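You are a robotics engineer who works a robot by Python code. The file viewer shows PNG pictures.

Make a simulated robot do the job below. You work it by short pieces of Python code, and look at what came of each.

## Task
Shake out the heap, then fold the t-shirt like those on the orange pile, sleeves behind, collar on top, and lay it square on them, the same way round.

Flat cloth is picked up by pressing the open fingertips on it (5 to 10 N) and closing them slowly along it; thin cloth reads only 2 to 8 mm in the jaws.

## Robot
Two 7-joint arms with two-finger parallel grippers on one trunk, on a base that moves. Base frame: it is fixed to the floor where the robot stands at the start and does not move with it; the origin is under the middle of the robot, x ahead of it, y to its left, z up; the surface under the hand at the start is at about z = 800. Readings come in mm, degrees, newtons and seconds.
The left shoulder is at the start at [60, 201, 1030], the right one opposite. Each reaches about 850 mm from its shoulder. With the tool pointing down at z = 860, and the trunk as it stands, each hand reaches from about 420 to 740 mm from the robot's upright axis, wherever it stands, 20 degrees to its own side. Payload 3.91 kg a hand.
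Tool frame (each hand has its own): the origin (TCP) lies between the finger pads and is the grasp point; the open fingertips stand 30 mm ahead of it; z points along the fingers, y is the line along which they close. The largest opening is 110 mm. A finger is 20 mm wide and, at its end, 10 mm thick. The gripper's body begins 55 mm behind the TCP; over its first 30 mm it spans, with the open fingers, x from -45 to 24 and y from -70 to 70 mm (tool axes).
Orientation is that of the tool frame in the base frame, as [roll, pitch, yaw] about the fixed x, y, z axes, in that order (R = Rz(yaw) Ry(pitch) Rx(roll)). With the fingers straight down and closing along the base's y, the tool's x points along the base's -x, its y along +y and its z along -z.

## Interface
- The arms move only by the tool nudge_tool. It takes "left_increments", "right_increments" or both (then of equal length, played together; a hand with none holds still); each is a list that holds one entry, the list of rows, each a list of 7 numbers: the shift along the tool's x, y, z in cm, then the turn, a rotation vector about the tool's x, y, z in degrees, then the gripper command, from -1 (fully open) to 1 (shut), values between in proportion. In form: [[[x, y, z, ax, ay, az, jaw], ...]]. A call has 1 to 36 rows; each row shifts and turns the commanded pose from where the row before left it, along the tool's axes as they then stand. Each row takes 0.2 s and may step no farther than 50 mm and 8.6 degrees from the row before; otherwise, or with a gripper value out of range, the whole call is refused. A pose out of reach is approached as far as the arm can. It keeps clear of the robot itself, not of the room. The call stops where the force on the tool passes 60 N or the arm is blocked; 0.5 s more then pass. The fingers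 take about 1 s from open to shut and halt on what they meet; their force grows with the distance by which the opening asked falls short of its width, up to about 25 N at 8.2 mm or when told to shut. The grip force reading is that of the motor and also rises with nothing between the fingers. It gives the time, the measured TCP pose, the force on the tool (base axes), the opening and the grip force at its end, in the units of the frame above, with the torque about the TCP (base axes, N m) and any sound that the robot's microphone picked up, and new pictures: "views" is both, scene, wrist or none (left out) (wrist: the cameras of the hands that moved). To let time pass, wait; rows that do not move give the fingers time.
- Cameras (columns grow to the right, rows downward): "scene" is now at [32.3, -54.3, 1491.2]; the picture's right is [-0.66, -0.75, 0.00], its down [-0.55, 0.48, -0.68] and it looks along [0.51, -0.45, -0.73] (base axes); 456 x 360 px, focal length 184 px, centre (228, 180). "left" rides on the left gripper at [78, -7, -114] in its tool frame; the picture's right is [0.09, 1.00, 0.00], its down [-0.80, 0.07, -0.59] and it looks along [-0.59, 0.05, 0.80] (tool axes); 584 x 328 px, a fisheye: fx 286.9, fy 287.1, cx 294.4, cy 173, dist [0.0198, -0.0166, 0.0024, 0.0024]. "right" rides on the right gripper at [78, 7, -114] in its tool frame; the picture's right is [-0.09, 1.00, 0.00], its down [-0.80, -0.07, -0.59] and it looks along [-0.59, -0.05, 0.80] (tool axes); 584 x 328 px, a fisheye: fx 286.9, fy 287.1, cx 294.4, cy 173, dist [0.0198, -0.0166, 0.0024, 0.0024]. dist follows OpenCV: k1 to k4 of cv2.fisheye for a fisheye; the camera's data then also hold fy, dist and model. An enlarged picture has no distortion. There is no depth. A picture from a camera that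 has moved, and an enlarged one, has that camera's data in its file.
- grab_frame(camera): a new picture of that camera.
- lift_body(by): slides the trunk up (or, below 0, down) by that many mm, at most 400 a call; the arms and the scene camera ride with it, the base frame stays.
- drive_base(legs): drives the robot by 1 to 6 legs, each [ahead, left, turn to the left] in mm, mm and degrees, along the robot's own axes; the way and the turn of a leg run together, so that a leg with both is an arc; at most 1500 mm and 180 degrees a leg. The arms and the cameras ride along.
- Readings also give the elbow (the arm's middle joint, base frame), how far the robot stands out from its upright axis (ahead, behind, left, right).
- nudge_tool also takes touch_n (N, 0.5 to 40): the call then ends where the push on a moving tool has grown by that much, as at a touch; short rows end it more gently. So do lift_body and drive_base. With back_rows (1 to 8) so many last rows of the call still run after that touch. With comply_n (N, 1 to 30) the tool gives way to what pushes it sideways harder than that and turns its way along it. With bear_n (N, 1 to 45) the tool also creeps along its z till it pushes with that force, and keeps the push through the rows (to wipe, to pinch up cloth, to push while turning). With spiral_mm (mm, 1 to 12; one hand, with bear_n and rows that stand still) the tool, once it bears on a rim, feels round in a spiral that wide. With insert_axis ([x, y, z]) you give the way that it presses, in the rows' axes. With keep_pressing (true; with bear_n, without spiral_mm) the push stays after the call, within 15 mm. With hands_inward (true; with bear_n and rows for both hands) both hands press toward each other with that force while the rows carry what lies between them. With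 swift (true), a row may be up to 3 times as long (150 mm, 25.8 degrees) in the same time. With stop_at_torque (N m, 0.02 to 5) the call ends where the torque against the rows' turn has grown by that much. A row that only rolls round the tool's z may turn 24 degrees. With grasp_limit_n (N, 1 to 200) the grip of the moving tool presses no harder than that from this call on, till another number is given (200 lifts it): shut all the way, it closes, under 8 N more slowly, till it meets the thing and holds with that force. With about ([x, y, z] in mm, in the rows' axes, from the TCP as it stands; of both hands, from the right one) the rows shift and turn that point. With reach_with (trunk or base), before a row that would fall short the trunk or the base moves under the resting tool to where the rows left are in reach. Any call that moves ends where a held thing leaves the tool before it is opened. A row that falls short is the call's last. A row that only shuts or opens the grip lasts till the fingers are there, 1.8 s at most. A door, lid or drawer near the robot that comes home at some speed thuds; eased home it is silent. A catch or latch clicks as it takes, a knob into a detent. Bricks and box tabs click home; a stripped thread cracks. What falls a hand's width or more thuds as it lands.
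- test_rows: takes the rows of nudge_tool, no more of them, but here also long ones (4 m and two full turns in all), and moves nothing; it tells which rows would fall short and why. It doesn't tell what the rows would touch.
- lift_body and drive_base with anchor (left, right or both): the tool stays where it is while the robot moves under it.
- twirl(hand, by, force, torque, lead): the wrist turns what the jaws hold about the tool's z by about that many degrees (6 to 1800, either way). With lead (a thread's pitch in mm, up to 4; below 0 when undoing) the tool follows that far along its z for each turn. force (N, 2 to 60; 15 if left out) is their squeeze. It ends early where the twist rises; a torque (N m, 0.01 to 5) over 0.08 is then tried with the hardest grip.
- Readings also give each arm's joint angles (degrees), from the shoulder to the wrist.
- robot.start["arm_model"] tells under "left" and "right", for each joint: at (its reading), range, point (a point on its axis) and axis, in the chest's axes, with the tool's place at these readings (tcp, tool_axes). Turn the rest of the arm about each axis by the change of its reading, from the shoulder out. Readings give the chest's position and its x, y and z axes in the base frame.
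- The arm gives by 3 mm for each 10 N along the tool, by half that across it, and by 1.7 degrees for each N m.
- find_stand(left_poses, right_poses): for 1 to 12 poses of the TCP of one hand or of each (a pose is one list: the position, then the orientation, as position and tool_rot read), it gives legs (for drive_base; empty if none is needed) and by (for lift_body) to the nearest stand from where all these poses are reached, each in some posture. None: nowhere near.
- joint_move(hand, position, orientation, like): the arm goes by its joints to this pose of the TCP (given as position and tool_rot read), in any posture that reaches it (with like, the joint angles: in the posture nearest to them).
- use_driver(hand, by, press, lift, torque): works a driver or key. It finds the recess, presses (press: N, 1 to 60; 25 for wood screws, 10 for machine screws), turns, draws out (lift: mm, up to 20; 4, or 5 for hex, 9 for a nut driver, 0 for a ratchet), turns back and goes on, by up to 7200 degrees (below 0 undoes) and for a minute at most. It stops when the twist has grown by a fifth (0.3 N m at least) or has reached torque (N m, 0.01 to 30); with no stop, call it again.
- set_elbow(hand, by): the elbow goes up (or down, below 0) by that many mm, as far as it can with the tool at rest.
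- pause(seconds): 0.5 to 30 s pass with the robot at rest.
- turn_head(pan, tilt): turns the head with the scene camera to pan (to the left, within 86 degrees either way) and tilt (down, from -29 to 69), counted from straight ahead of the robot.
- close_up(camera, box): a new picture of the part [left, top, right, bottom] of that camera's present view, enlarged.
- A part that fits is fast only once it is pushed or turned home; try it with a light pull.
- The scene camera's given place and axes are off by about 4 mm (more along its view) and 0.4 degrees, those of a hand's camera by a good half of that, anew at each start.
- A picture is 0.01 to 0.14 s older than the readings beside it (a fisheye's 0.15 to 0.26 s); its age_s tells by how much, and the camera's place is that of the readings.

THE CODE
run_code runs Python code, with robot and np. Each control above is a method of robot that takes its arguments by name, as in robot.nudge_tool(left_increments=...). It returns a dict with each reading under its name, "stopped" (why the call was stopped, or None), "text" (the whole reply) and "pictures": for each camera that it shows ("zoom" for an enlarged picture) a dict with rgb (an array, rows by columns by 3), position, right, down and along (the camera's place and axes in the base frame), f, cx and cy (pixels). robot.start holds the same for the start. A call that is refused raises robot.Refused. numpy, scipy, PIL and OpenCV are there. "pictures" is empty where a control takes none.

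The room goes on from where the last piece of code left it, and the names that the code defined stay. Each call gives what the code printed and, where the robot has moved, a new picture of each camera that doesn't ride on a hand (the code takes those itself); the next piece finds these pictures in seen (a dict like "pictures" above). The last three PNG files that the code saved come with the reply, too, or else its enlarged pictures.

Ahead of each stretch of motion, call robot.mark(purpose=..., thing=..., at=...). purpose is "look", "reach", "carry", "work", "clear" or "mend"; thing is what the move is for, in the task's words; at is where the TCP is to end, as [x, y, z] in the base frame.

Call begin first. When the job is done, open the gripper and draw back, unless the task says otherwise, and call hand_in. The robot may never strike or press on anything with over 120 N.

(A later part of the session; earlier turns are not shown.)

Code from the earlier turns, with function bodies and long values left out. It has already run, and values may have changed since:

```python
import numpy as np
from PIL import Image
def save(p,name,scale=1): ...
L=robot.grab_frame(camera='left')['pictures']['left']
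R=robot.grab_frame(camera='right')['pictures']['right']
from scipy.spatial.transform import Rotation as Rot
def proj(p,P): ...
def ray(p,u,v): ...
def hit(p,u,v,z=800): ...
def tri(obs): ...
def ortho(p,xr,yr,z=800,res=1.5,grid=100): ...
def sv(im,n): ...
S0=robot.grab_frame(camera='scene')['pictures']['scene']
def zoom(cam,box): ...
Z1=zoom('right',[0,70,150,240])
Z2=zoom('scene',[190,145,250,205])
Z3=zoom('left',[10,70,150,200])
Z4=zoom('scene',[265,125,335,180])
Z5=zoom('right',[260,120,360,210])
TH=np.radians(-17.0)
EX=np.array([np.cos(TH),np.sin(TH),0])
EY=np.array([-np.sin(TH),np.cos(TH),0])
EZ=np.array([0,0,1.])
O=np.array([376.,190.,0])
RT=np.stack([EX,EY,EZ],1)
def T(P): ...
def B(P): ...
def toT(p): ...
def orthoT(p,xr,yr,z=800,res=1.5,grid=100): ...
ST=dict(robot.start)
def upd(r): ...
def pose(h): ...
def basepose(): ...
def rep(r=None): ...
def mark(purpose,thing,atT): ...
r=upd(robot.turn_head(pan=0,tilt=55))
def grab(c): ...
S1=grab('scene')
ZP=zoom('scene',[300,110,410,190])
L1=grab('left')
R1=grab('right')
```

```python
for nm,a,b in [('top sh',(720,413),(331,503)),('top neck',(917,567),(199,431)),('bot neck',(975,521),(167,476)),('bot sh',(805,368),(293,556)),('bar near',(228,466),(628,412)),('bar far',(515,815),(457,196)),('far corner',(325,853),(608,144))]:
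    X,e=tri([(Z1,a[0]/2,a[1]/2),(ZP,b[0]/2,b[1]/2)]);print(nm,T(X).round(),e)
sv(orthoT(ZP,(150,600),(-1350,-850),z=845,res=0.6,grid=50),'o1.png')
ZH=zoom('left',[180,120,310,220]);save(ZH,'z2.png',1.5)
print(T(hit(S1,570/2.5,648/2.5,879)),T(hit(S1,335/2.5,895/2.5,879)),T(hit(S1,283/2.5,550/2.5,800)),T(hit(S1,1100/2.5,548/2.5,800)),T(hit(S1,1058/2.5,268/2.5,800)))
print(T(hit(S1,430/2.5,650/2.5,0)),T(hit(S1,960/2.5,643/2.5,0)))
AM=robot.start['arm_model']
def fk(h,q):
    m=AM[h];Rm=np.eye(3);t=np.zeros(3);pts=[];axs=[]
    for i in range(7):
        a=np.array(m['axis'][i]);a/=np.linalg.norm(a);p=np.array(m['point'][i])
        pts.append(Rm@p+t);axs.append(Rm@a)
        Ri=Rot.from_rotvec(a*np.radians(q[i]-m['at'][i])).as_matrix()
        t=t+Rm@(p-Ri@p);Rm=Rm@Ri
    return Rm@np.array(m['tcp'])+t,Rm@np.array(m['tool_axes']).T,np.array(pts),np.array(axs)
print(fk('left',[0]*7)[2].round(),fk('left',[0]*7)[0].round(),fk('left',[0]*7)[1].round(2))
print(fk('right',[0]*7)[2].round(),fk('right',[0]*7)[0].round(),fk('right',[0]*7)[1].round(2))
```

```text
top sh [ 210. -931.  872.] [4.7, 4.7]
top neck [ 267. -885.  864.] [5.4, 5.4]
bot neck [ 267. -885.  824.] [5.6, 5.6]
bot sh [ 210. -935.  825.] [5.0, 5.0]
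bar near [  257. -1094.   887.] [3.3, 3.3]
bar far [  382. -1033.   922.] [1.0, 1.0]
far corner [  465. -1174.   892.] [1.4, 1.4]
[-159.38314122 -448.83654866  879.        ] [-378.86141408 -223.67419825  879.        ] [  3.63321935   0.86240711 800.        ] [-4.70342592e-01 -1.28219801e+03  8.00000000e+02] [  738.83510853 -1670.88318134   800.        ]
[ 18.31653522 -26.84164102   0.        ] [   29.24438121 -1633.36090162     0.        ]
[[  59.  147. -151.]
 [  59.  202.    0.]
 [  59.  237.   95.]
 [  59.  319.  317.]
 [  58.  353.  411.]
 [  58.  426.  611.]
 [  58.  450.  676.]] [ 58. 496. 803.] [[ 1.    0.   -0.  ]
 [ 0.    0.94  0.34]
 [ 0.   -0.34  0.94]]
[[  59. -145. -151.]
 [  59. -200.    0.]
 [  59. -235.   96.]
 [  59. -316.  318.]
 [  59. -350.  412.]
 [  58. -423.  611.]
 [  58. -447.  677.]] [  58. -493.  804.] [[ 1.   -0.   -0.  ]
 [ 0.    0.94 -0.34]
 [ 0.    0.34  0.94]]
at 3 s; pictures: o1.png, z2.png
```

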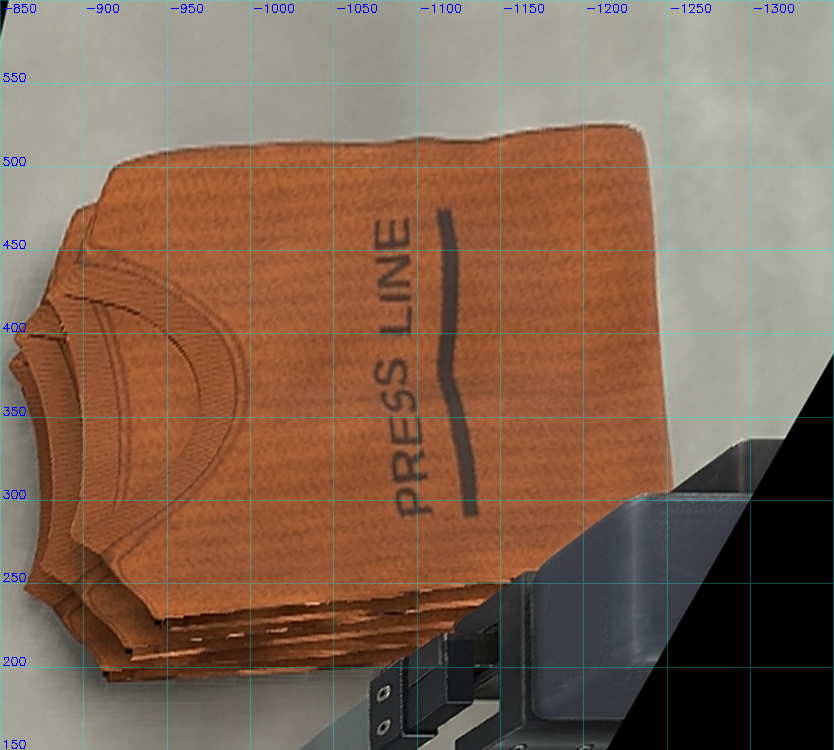

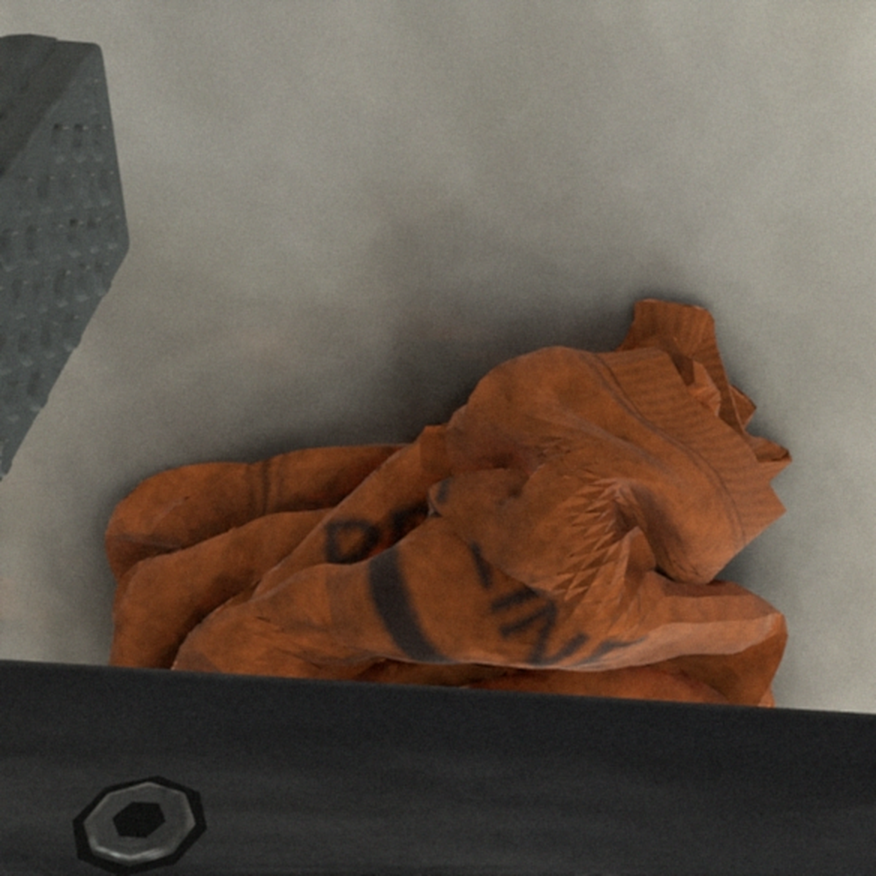

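```python
for nm,a,b,c in [('ribA',(785,512),(1018,607),(963,750)),('ribB',(712,310),(912,420),(893,345)),('ribD',(790,460),(1043,573),(970,652)),('ribE',(667,352),(912,452),(825,412))]:
    ob=[(ZH,a[0]/1.5,a[1]/1.5),(Z5,c[0]/2,c[1]/2),(Z3,b[0]/2,b[1]/2)]
    X,e=tri(ob);print(nm,T(X).round(),e)
sv(orthoT(ZH,(200,400),(-700,-420),z=820,res=0.35,grid=20),'o1.png')
def Rdown(yaw=0,tilt=0,roll=0):
    # yaw: about vertical; tilt: fingers swing towards the (yawed) forward; roll: about tool z
    return Rot.from_euler('z',yaw,degrees=True).as_matrix()@Rot.from_euler('y',-tilt,degrees=True).as_matrix()@np.diag([-1.,1,-1])@Rot.from_euler('z',roll,degrees=True).as_matrix()
JAW={'left':-1.,'right':-1.}
def jw(mm): return 1-2*mm/110.
from scipy.interpolate import PchipInterpolator
from scipy.spatial.transform import RotationSpline,Slerp
def dense(h,wps,N=400):
    p0,R0=pose(h);P=[p0];Rs=[R0];J=[JAW[h]]
    for w in wps:
        P.append(np.array(w[0],float) if w[0] is not None else P[-1]);Rs.append(w[1] if len(w)>1 and w[1] is not None else Rs[-1]);J.append(w[2] if len(w)>2 and w[2] is not None else J[-1])
    return np.array(P),Rot.from_matrix(np.array(Rs)),np.array(J)
def plan(left=None,right=None,step=42,ang=7.5,ease=True,smooth=True):
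    D={h:dense(h,w) for h,w in(('left',left),('right',right)) if w}
    n=len(next(iter(D.values()))[0]);seg=np.zeros(n-1)
    for P,Rs,J in D.values():
        assert len(P)==n
        seg=np.maximum(seg,np.maximum(np.linalg.norm(np.diff(P,axis=0),axis=1)/step,np.degrees((Rs[:-1].inv()*Rs[1:]).magnitude())/ang))
    seg=np.maximum(seg,0.3);tt=np.r_[0,np.cumsum(seg)];s=np.linspace(0,tt[-1],2000)
    F={};c=np.zeros(len(s)-1)
    for h,(P,Rs,J) in D.items():
        f=PchipInterpolator(tt,P,axis=0) if smooth and n>2 else (lambda x,P=P:np.stack([np.interp(x,tt,P[:,i]) for i in range(3)],-1))
        g=Slerp(tt,Rs);F[h]=(f,g,J);rr=g(s)
        c=np.maximum(c,np.maximum(np.linalg.norm(np.diff(f(s),axis=0),axis=1)/step,np.degrees((rr[:-1].inv()*rr[1:]).magnitude())/ang))
    c=np.r_[0,np.cumsum(c+1e-7)];tot=c[-1]
    k=1
    while True:
        w=np.ones(k)
        if ease and k>=3: w[0]=w[-1]=0.5
        if w.sum()>=tot: break
        k+=1
    sk=np.clip(np.interp(np.r_[0,np.cumsum(w)]/w.sum()*tot,c,s),0,tt[-1])
    return {h:(f(sk),g(sk).as_matrix(),np.interp(sk,tt,J)) for h,(f,g,J) in F.items()}
def torows(P,Rs,J):
    rows=[]
    for i in range(1,len(P)):
        d=Rs[i-1].T@(P[i]-P[i-1])/10;w=np.degrees(Rot.from_matrix(Rs[i-1].T@Rs[i]).as_rotvec())
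        rows.append([float(v) for v in(*d,*w,np.clip(J[i],-1,1))])
    return rows
def test(pl):
    kw={h+'_increments':[torows(*v)[:36]] for h,v in pl.items()}
    r=robot.test_rows(**kw);print(len(next(iter(pl.values()))[0])-1,'rows;',r['text'][:900])
def run(pl,quiet=False,**kw):
    rows={h:torows(*v) for h,v in pl.items()};n=len(next(iter(rows.values())))
    for a in range(0,n,36):
        r=upd(robot.nudge_tool(**{h+'_increments':[v[a:a+36]] for h,v in rows.items()},**kw))
        for h,v in rows.items(): JAW[h]=v[a:a+36][-1][6]
        if r['stopped']: break
    if not quiet: rep(r)
    if 'sound' in r['text'] or 'short' in r['text']: print([l for l in r['text'].split('\n') if 'sound' in l or 'short' in l])
    return r
def go(left=None,right=None,step=42,ang=7.5,ease=True,smooth=True,**kw): return run(plan(left,right,step,ang,ease,smooth),**kw)
test(plan(left=[([262,-497,900],Rdown(30),jw(70)),([262,-497,832],None),([262,-497,1100],None),([230,-450,1500],Rdown(-30,80))]))
```

```text
ribA [ 295. -480.  823.] [0.4, 0.1, 0.4]
ribB [ 225. -510.  831.] [4.7, 3.5, 1.7]
ribD [ 288. -479.  807.] [0.1, 0.9, 1.0]
ribE [ 242. -517.  824.] [0.2, 0.6, 0.4]
30 rows; every row is in reach
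at 3 s; pictures: scene, o1.png
```

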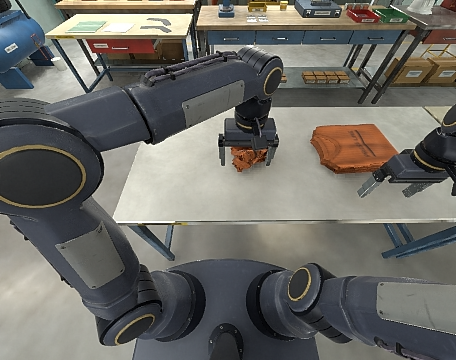

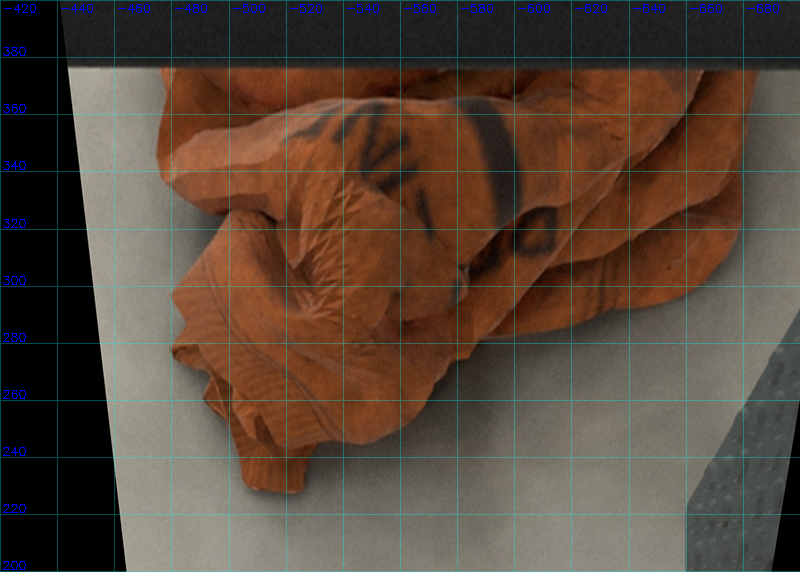

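```python
mark('reach','t-shirt collar in the heap',[266,-507,835])
Rg=Rdown(-63)
r=go(left=[([255,-506,950],Rg,jw(96)),([266,-507,880],Rg,jw(96))])
Lc=grab('left');save(Lc,'l.png',2)
```

```text
stopped: None t 7.0
left [ 265.3 -506.7  881.1] z [ 0. -0. -1.] x [-0.45  0.89 -0.  ] F [-0.2  0.   0.7] open 95.9 gf 0.1 q [-24, 70, 4, 48, -23, 72, -27]
right [ -36.8 -867.  1093.3] z [-0.  0. -1.] x [-1.  0.  0.] F [ 0.2 -0.  -0.1] open 110.0 gf 0.1 q [28, -10, 2, 101, -18, 80, -24]
base [-331.1 -447.     0. ] chest z 1029.5
at 7 s; pictures: scene, l.png
```

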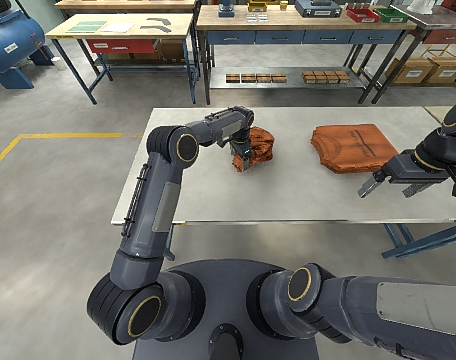

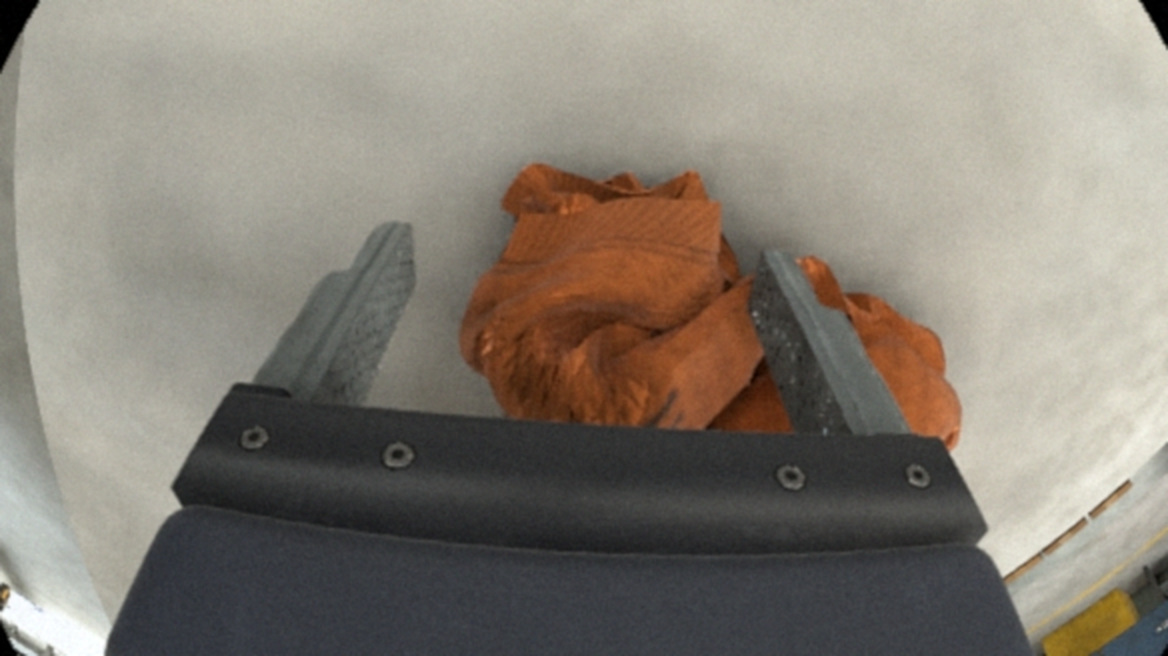

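```python
go(left=[([266,-507,845],Rg)],quiet=True)
r=go(left=[([266,-507,822],Rg)],step=6,ease=False,touch_n=4)
Lc=grab('left');save(Lc,'l.png',2)
```

```text
stopped: stopped in row 4 (left hand): the force on the tool changed by as much as was asked; the commanded pose now lies on the row's line, as far along as the tool got t 9.3
left [ 265.9 -506.5  831.9] z [ 0.  0. -1.] x [-0.45  0.89  0.  ] F [-0.2 -0.1  0.7] open 95.9 gf 0.1 q [-23, 74, 4, 49, -24, 67, -27]
right [ -36.7 -866.9 1093.3] z [-0.  0. -1.] x [-1.  0.  0.] F [ 0.2 -0.2  0.2] open 110.0 gf 0.0 q [28, -10, 2, 101, -18, 80, -24]
base [-331.1 -447.     0. ] chest z 1029.5
at 9 s; pictures: scene, l.png
```

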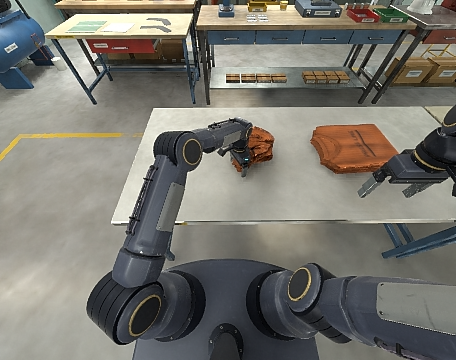

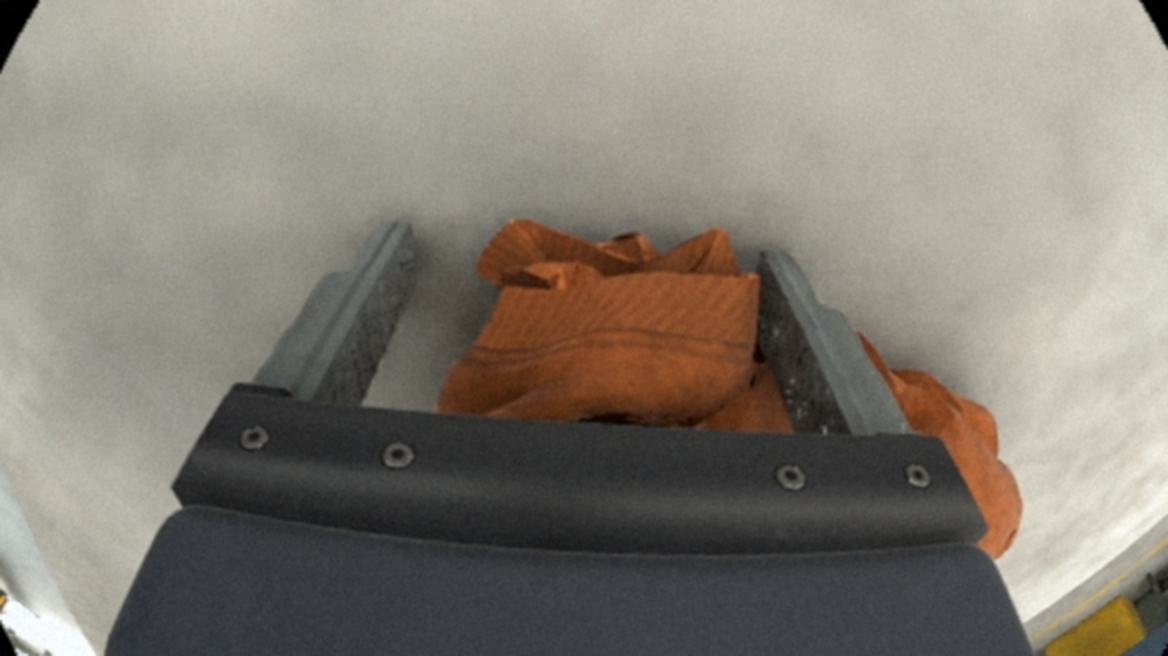

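```python
def jaws(hands,to,n=8,hold=2,**kw):
    a={h+'_increments':[[[0,0,0,0,0,0,float(j)] for j in list(np.linspace(JAW[h],to,n+1)[1:])+[to]*hold]] for h in hands}
    r=upd(robot.nudge_tool(**a,**kw))
    for h in hands: JAW[h]=to
    rep(r);return r
jaws(['left'],1,n=6,hold=1)
Lc=grab('left');save(Lc,'l.png',1.5)
Rh=Rdown(-50,85)
pl=plan(left=[([262,-500,1000],Rdown(-63,5)),([250,-470,1300],Rdown(-55,50)),([230,-450,1520],Rh)])
test(pl)
```

```text
stopped: None t 13.3
left [ 265.4 -507.3  832.1] z [-0.  0. -1.] x [-0.45  0.89  0.01] F [ 0.3 -0.   0.6] open 9.6 gf 19.4 q [-23, 74, 4, 49, -24, 67, -27]
right [ -36.7 -866.9 1093.3] z [-0.  0. -1.] x [-1.  0.  0.] F [ 0.2 -0.   0. ] open 110.0 gf 0.1 q [28, -10, 2, 101, -18, 80, -24]
base [-331.1 -447.     0. ] chest z 1029.5
18 rows; every row is in reach
at 13 s; pictures: scene, l.png
```

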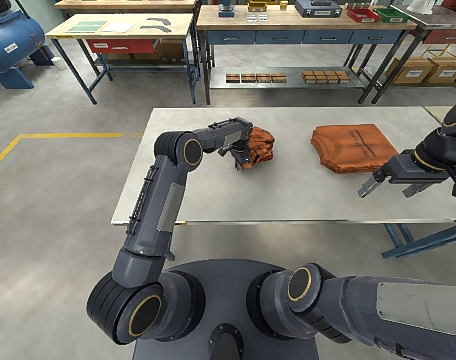

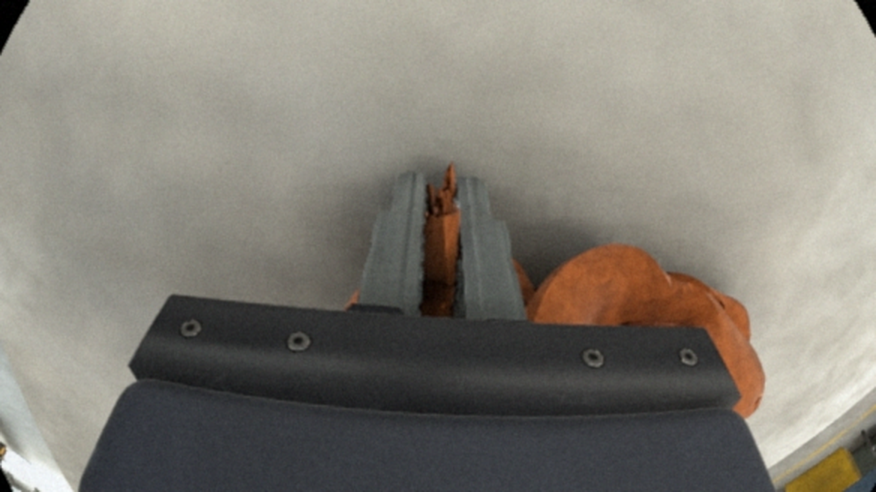

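```python
for sg in(1,-1):
    pl=plan(left=[([262,-500,980],Rdown(-60,0,sg*20)),([250,-470,1250],Rdown(-50,25,sg*110)),([230,-450,1530],Rdown(-40,85,sg*179))],ang=8.2)
    test(pl)
```

```text
25 rows; left hand would fall short: row 25 (row 25: joint 7 at its end (1 is at the shoulder); short by 12.0 mm and 3.0 degrees; another posture of the arm reaches the last pose; with reach_with the robot looks for a place from which the rows are in reach)
29 rows; every row is in reach
at 13 s; pictures: scene
```

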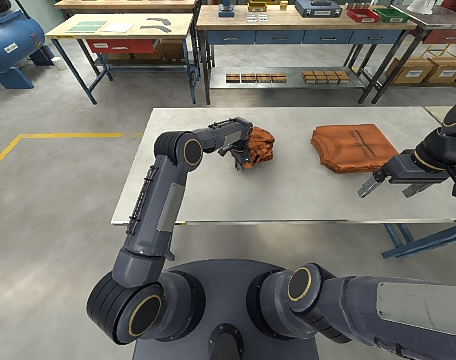

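```python
mark('work','shake out the t-shirt',[230,-450,1630])
pl=plan(left=[([262,-500,980],Rdown(-60,0,-20)),([250,-470,1250],Rdown(-50,25,-110)),([230,-450,1530],Rdown(-40,85,-179))],
        right=[([-30,-860,1110],Rdown(5,10)),([0,-830,1170],Rdown(25,45)),([30,-790,1230],Rdown(55,80))],ang=8.2,step=38)
test(pl)
r=run(pl)
r=upd(robot.lift_body(by=100));rep(r)
r=upd(robot.turn_head(pan=0,tilt=35))
S=r['pictures']['scene'];save(S,'s.png',2.5)
Rc=grab('right');save(Rc,'r.png',2)
```

```text
29 rows; every row is in reach
stopped: None t 20.2
left [ 230.1 -448.  1528.8] z [ 0.76 -0.64 -0.08] x [ 0.05 -0.07  1.  ] F [ 0.2 -0.4 -2.1] open 8.1 gf 15.9 q [-41, 26, -13, 34, 12, 48, 158]
right [  28.7 -789.1 1231.3] z [ 0.56  0.81 -0.17] x [-0.1  -0.14 -0.99] F [-2.2  0.8 -2.5] open 110.0 gf 0.1 q [-8, -11, -48, 98, 56, 90, -103]
base [-331.1 -447.     0. ] chest z 1029.5
stopped: None t 22.2
left [ 230.5 -448.2 1628.2] z [ 0.76 -0.64 -0.08] x [ 0.05 -0.07  1.  ] F [ 0.3 -0.2 -2. ] open 8.1 gf 16.1 q [-41, 26, -14, 34, 12, 48, 158]
right [  28.6 -789.  1329.8] z [ 0.56  0.81 -0.17] x [-0.1  -0.14 -0.99] F [-2.1  0.5 -2.6] open 110.0 gf 0.0 q [-6, -10, -46, 98, 56, 90, -104]
base [-331.1 -447.     0. ] chest z 1129.1
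at 24 s; pictures: scene, s.png, r.png
```

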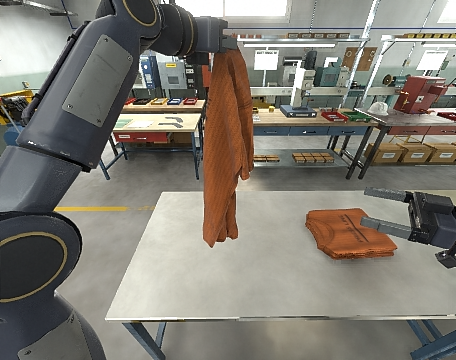

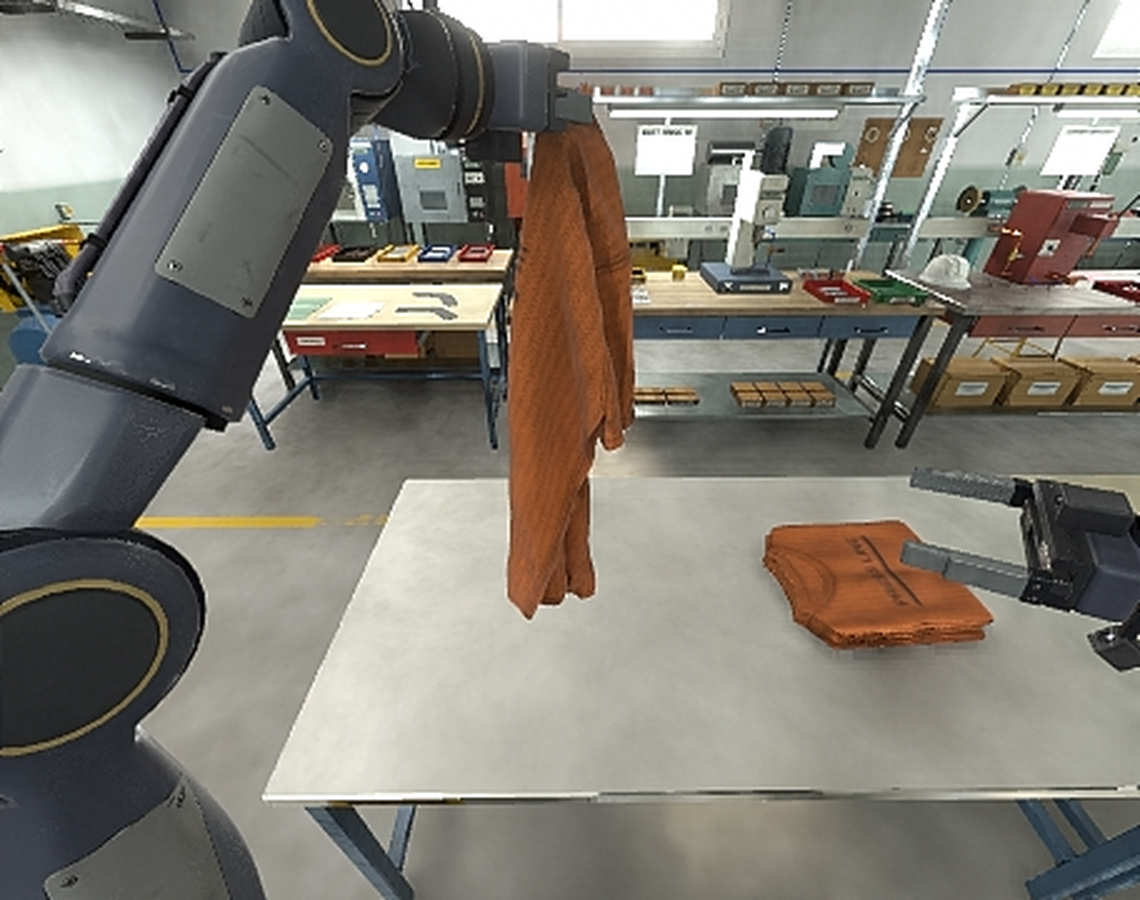

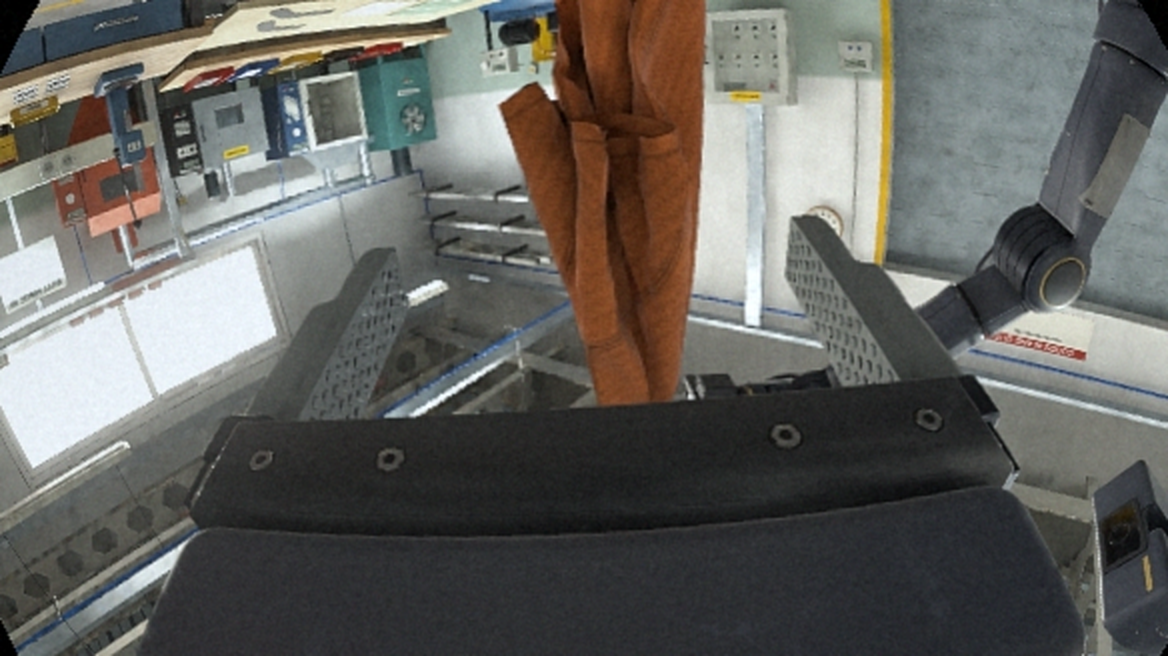

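```python
A1=zoom('scene',[180,25,280,125]);A2=zoom('scene',[180,100,280,200]);A3=zoom('right',[220,20,400,205])
save(A1,'z1.png',2.2);save(A2,'z2.png',2.2)
Image.fromarray(A3['rgb'][::-1,::-1]).resize((1168,1168),Image.LANCZOS).save('z3.png')
print(T(hit(S,530/2.5,615/2.5,930)))
```

```text
[ 210.88118862 -381.49090688  930.        ]
at 24 s; pictures: z1.png, z2.png, z3.png
```

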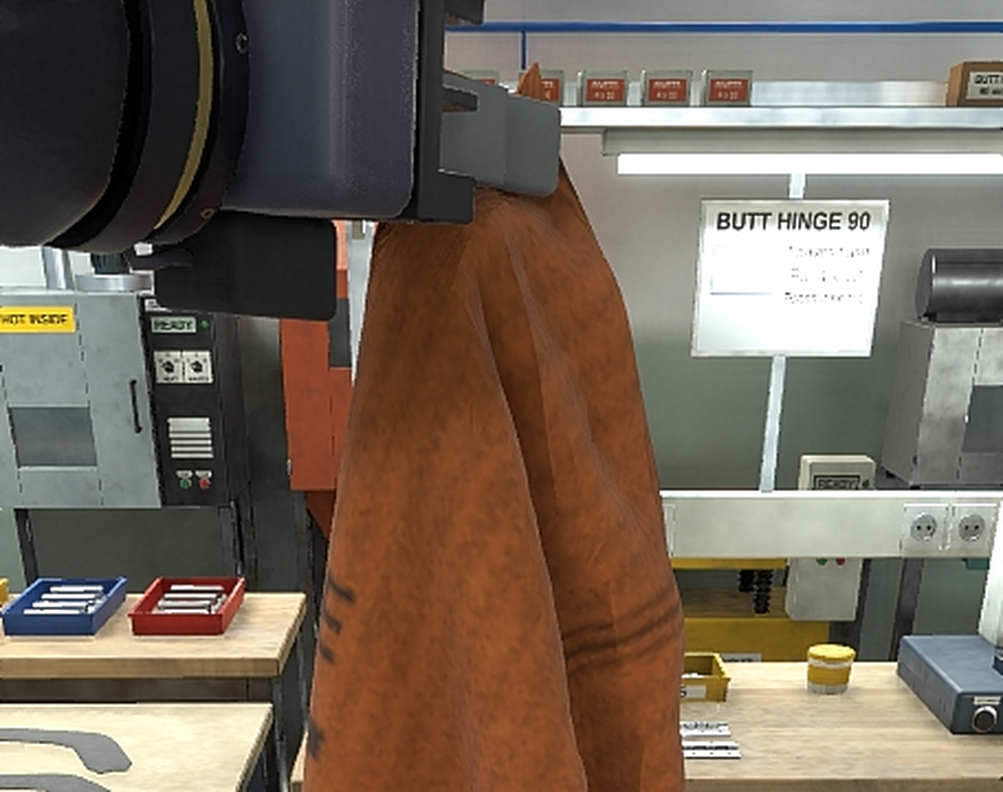

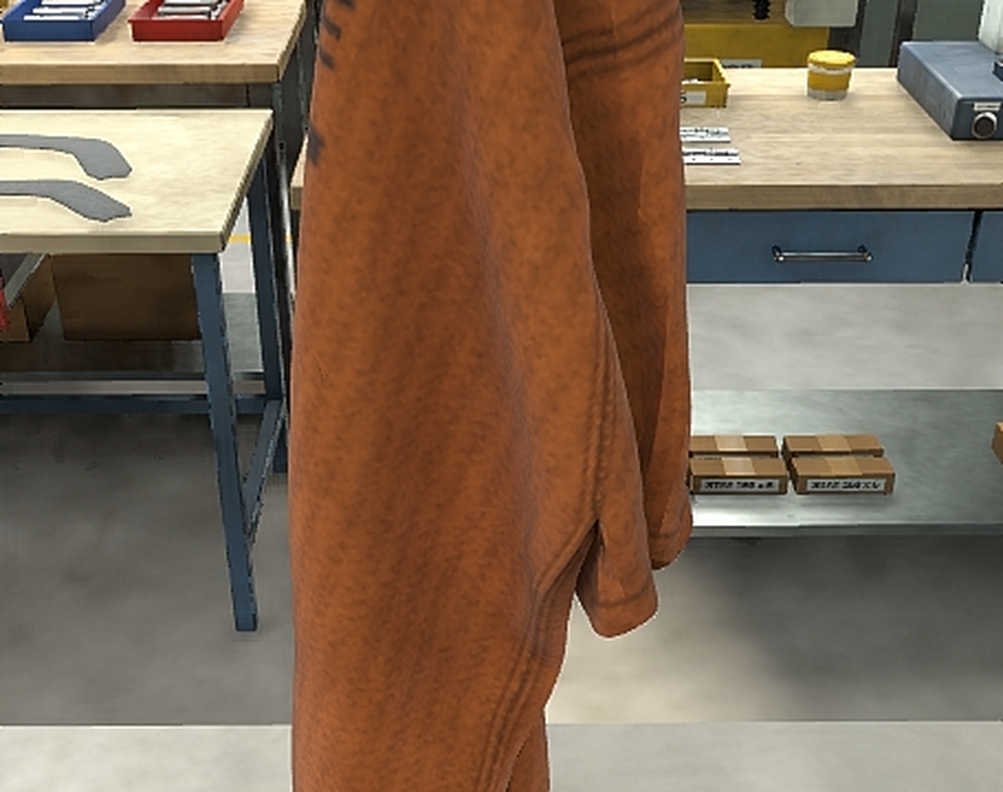

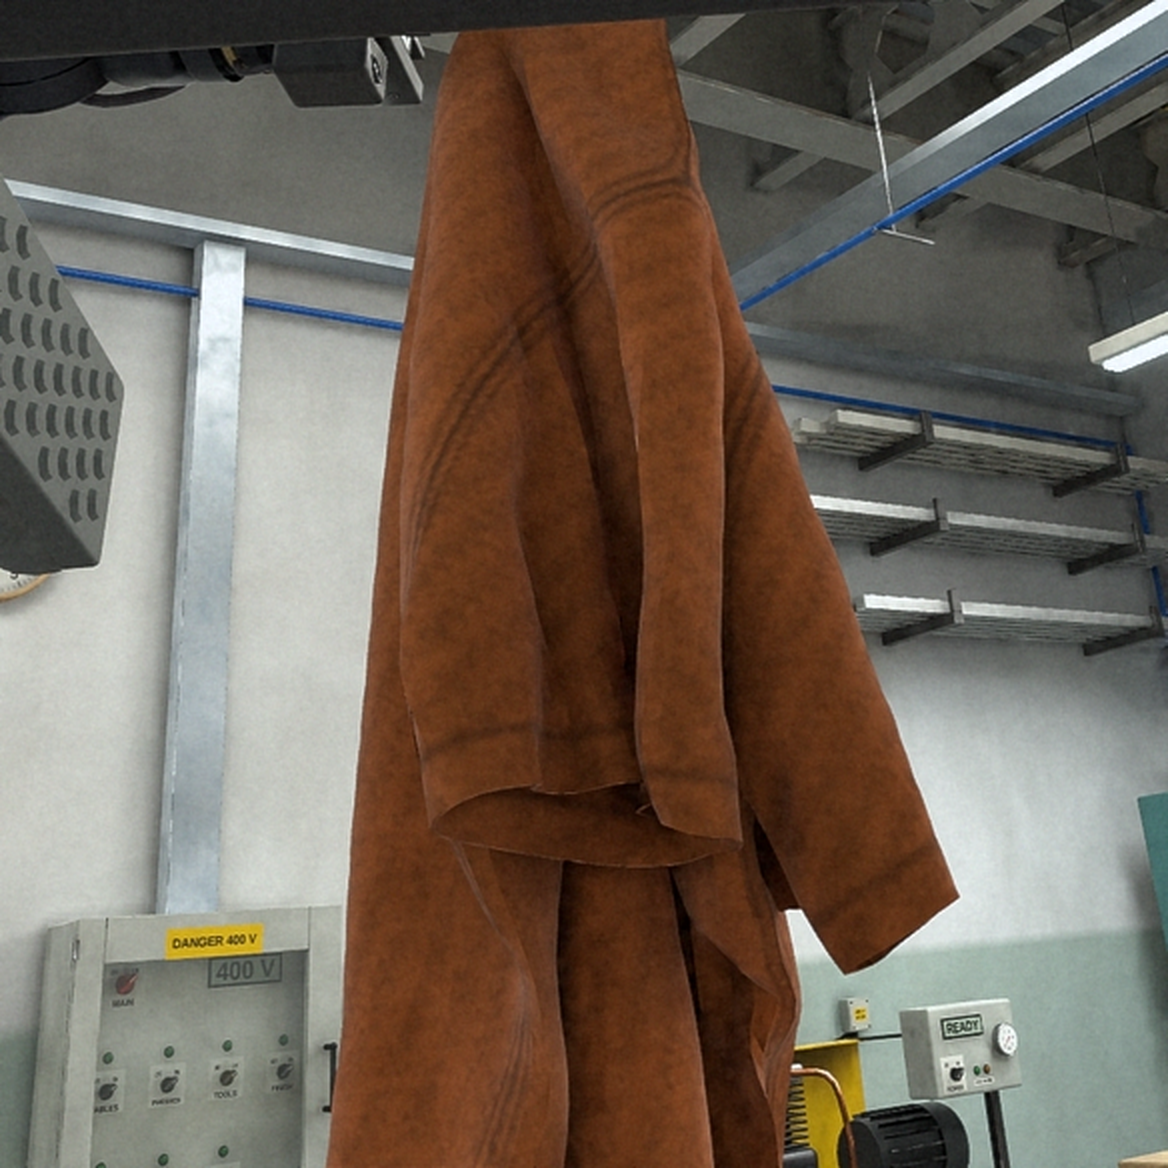

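```python
def fl(p,x,y,s=2): return (p,p['rgb'].shape[1]-x/s,p['rgb'].shape[0]-y/s)
def nf(p,x,y,s=2): return (p,x/s,y/s)
def epi(o,p2,s,flip,zs):
    p,u,v=o;d=ray(p,u,v)
    for t in zs:
        X=p['position']+d*t;uv=proj(p2,X)
        if flip: uv=np.array(p2['rgb'].shape[1::-1])-uv
        print(t,T(X).round(),(uv*s).round())
print(T(A3['position']),T(A1['position']),A3['f'],A1['f'])
print('tip');epi(fl(A3,692,182),A1,2.2,False,range(440,600,20))
print('left edge');epi(fl(A3,595,215),A1,2.2,False,range(440,600,20))
print('cuff');epi(fl(A3,740,838),A2,2.2,False,range(400,560,20))
print(proj(A1,B(pose('left')[0]+pose('left')[1]@[0,-9,30]))*2.2)
```

```text
[ -49.28524389 -887.80235117 1273.8       ] [-266.73166557 -448.48129123 1608.7       ] 794.3 661.7
tip
440 [ 195. -580. 1471.] [899. 740.]
460 [ 207. -566. 1480.] [851. 701.]
480 [ 218. -552. 1489.] [804. 663.]
500 [ 229. -538. 1497.] [758. 625.]
520 [ 240. -524. 1506.] [712. 588.]
540 [ 251. -510. 1515.] [667. 551.]
560 [ 262. -496. 1524.] [623. 515.]
580 [ 273. -482. 1533.] [580. 480.]
left edge
440 [ 175. -561. 1464.] [849. 781.]
460 [ 185. -546. 1473.] [798. 742.]
480 [ 196. -531. 1482.] [748. 704.]
500 [ 206. -516. 1490.] [698. 666.]
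520 [ 216. -501. 1499.] [649. 629.]
540 [ 226. -487. 1508.] [601. 593.]
560 [ 236. -472. 1516.] [554. 557.]
580 [ 247. -457. 1525.] [507. 522.]
cuff
400 [ 196. -573. 1302.] [809. 592.]
420 [ 208. -557. 1304.] [763. 572.]
440 [ 221. -542. 1305.] [719. 552.]
460 [ 233. -526. 1306.] [676. 533.]
480 [ 245. -510. 1308.] [634. 514.]
500 [ 257. -494. 1309.] [594. 496.]
520 [ 270. -479. 1311.] [554. 479.]
540 [ 282. -463. 1312.] [516. 462.]
[521.82216061 128.65603717]
at 24 s; pictures: none, as the robot has not moved
```

```python
mark('reach','t-shirt shoulder',[200,-520,1510])
pl=plan(left=[([215,-460,1628],Rdown(-80,85,-179))],right=[([160,-630,1505],Rdown(75,88),jw(80))],step=35,ang=5)
test(pl)
r=run(pl)
robot.pause(seconds=1)
Rc=grab('right');A1=zoom('scene',[180,25,280,125])
Image.fromarray(Rc['rgb'][::-1,::-1]).resize((1168,656),Image.LANCZOS).save('r.png');save(A1,'z1.png',2)
```

```text
9 rows; left hand would fall short: row 6, 7, 8 (row 6: joint 4 at its end (1 is at the shoulder); short by 2.0 mm and 4.0 degrees; no clear posture reaches the last pose from here; it does with the base 200.0 mm ahead and 0.0 to the left; it does with the tool turned by [-22.0, 1.0, 21.0] degrees about the base axes; with reach_with the robot looks for a place from which the rows are in reach)
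stopped: None t 25.4
left [ 220.3 -455.3 1628.7] z [ 0.45 -0.89 -0.08] x [ 0.02 -0.08  1.  ] F [-0.1 -0.1 -1.6] open 8.1 gf 15.5 q [-27, 42, 1, 2, 30, 75, 146]
right [ 118.7 -679.2 1451.1] z [ 0.36  0.93 -0.08] x [-0.03 -0.07 -1.  ] F [-2.7  1.  -3. ] open 88.9 gf 0.1 q [-16, 4, -34, 77, 68, 90, -86]
base [-331.1 -447.     0. ] chest z 1129.1
['left hand out of reach, approached as far as the arm can: row 6 (row 6: joint 4 at its end (1 is at the shoulder); short by 2.0 mm and 4.0 degrees)']
at 27 s; pictures: scene, r.png, z1.png
```

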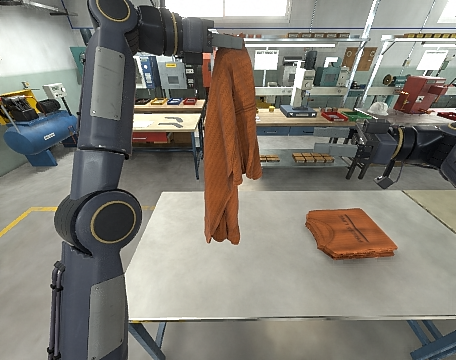

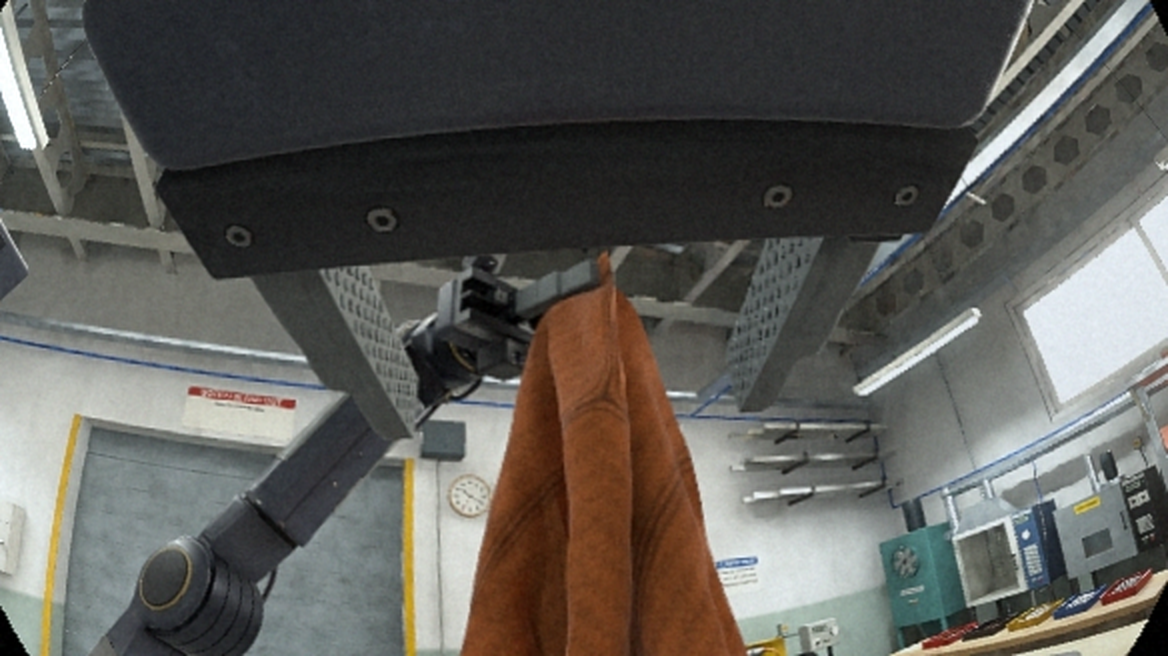

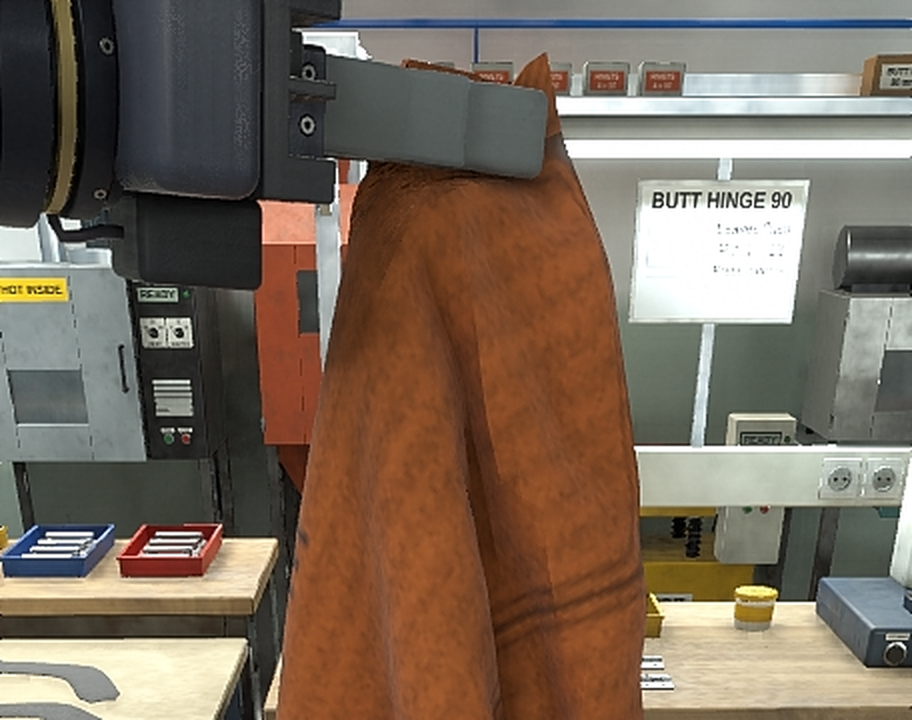

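```python
def svf(p,n,s=2): Image.fromarray(p['rgb'][::-1,::-1]).resize((int(p['rgb'].shape[1]*s),int(p['rgb'].shape[0]*s)),Image.LANCZOS).save(n)
A3=zoom('right',[215,50,355,205]);svf(A3,'z3.png')
def ok(pl):
    for a in [0]:
        r=robot.test_rows(**{h+'_increments':[torows(*v)[:36]] for h,v in pl.items()})
        if 'every row is in reach' not in r['text']:
            print('NOT OK',r['text'][:700]);return False
    return True
def go(left=None,right=None,step=42,ang=7.5,ease=True,smooth=True,check=True,**kw):
    pl=plan(left,right,step,ang,ease,smooth)
    if check and not ok(pl): raise RuntimeError('plan short')
    return run(pl,**kw)
```

```text
at 27 s; pictures: z3.png
```

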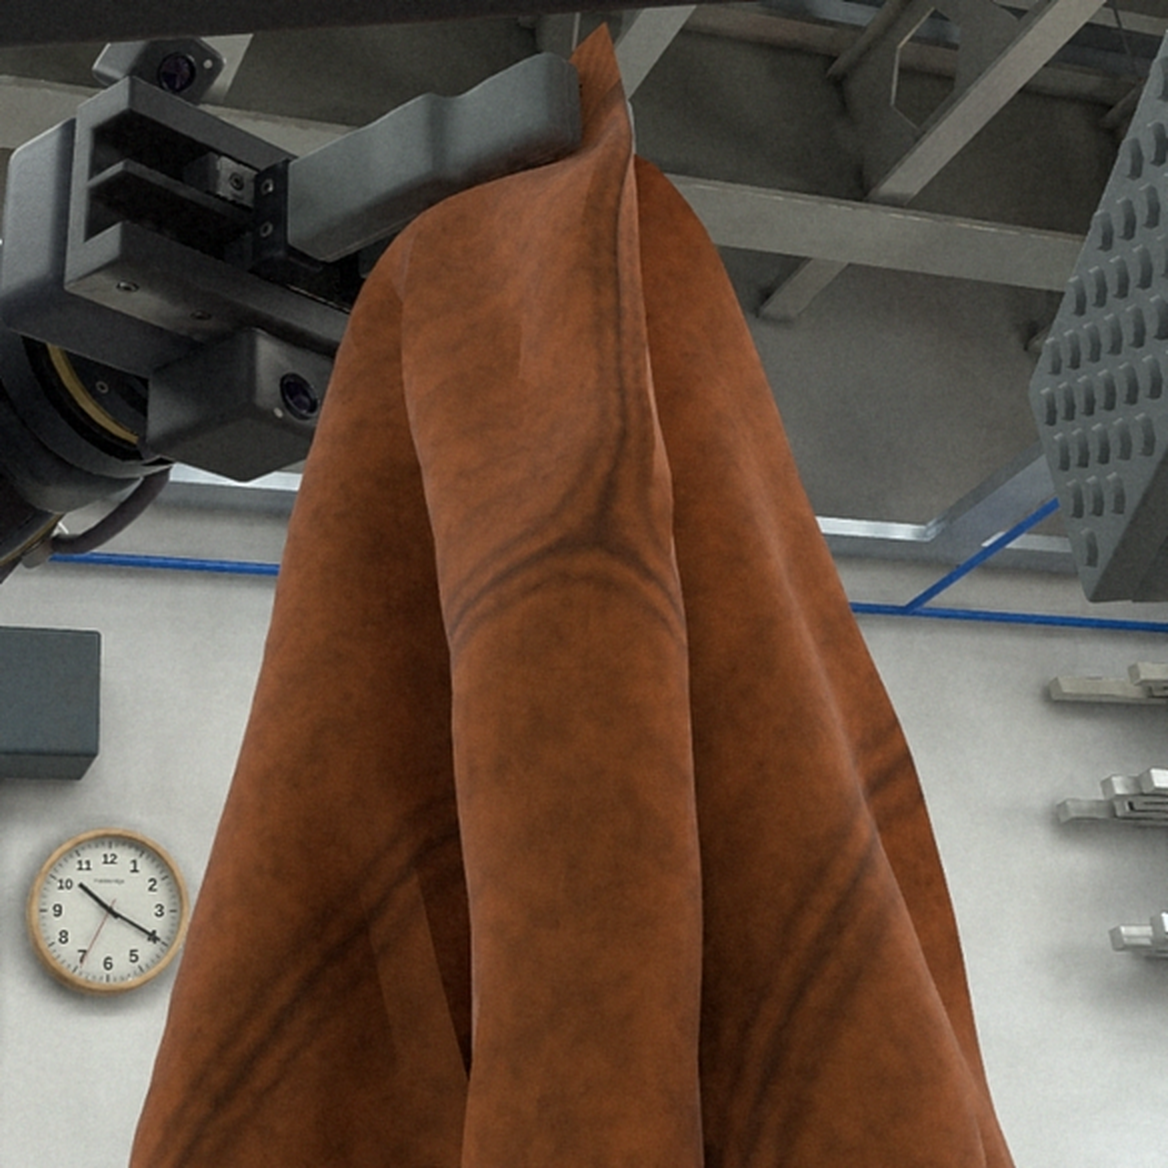

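```python
X,e=tri([fl(A3,605,22),nf(A1,547,53)]);print('collar tip',T(X).round(),e)
print('tip');epi(fl(A3,595,545),A1,2,False,range(280,360,10))
print('left');epi(fl(A3,450,630),A1,2,False,range(280,360,10))
print('right');epi(fl(A3,685,630),A1,2,False,range(290,360,20))
print('seam');epi(fl(A3,618,400),A1,2,False,range(290,360,10))
```

```text
collar tip [ 238. -483. 1643.] [3.4, 3.4]
tip
280 [ 185. -557. 1490.] [767. 624.]
290 [ 189. -549. 1494.] [741. 608.]
300 [ 193. -541. 1498.] [716. 593.]
310 [ 197. -532. 1501.] [690. 578.]
320 [ 201. -524. 1505.] [664. 563.]
330 [ 205. -516. 1509.] [639. 548.]
340 [ 209. -508. 1513.] [614. 533.]
350 [ 213. -499. 1517.] [589. 518.]
left
280 [ 167. -545. 1481.] [738. 667.]
290 [ 170. -537. 1485.] [711. 653.]
300 [ 174. -528. 1488.] [683. 638.]
310 [ 177. -519. 1492.] [656. 624.]
320 [ 181. -511. 1495.] [629. 610.]
330 [ 184. -502. 1499.] [602. 596.]
340 [ 188. -493. 1502.] [575. 582.]
350 [ 191. -485. 1506.] [548. 569.]
right
290 [ 201. -550. 1481.] [733. 637.]
310 [ 210. -533. 1488.] [683. 609.]
330 [ 219. -517. 1495.] [634. 582.]
350 [ 228. -500. 1502.] [585. 556.]
seam
290 [ 190. -559. 1512.] [779. 549.]
300 [ 194. -551. 1517.] [754. 531.]
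310 [ 198. -543. 1521.] [729. 514.]
320 [ 203. -535. 1525.] [704. 496.]
330 [ 207. -527. 1530.] [679. 479.]
340 [ 211. -519. 1534.] [654. 462.]
350 [ 215. -511. 1539.] [630. 445.]
at 27 s; pictures: none, as the robot has not moved
```

```python
mark('reach','t-shirt shoulder',[200,-521,1524])
Rr=Rdown(77,88)
go(right=[([180,-605,1515],Rr,jw(60)),([200,-521,1524],Rr,jw(58))],step=30)
Rc=grab('right');svf(Rc,'r.png');A1=zoom('scene',[180,25,280,125]);save(A1,'z1.png',2)
```

```text
stopped: None t 29.4
left [ 221.1 -454.5 1628.7] z [ 0.45 -0.89 -0.09] x [ 0.02 -0.08  1.  ] F [ 0.   0.  -1.8] open 8.1 gf 15.8 q [-27, 42, 1, 1, 30, 76, 146]
right [ 200.5 -521.6 1524.9] z [ 0.23  0.97 -0.03] x [-0.01 -0.03 -1.  ] F [-2.9  0.9 -2.9] open 59.3 gf 0.1 q [-26, 24, -29, 52, 77, 82, -72]
base [-331.1 -447.     0. ] chest z 1129.7
at 30 s; pictures: scene, r.png, z1.png
```

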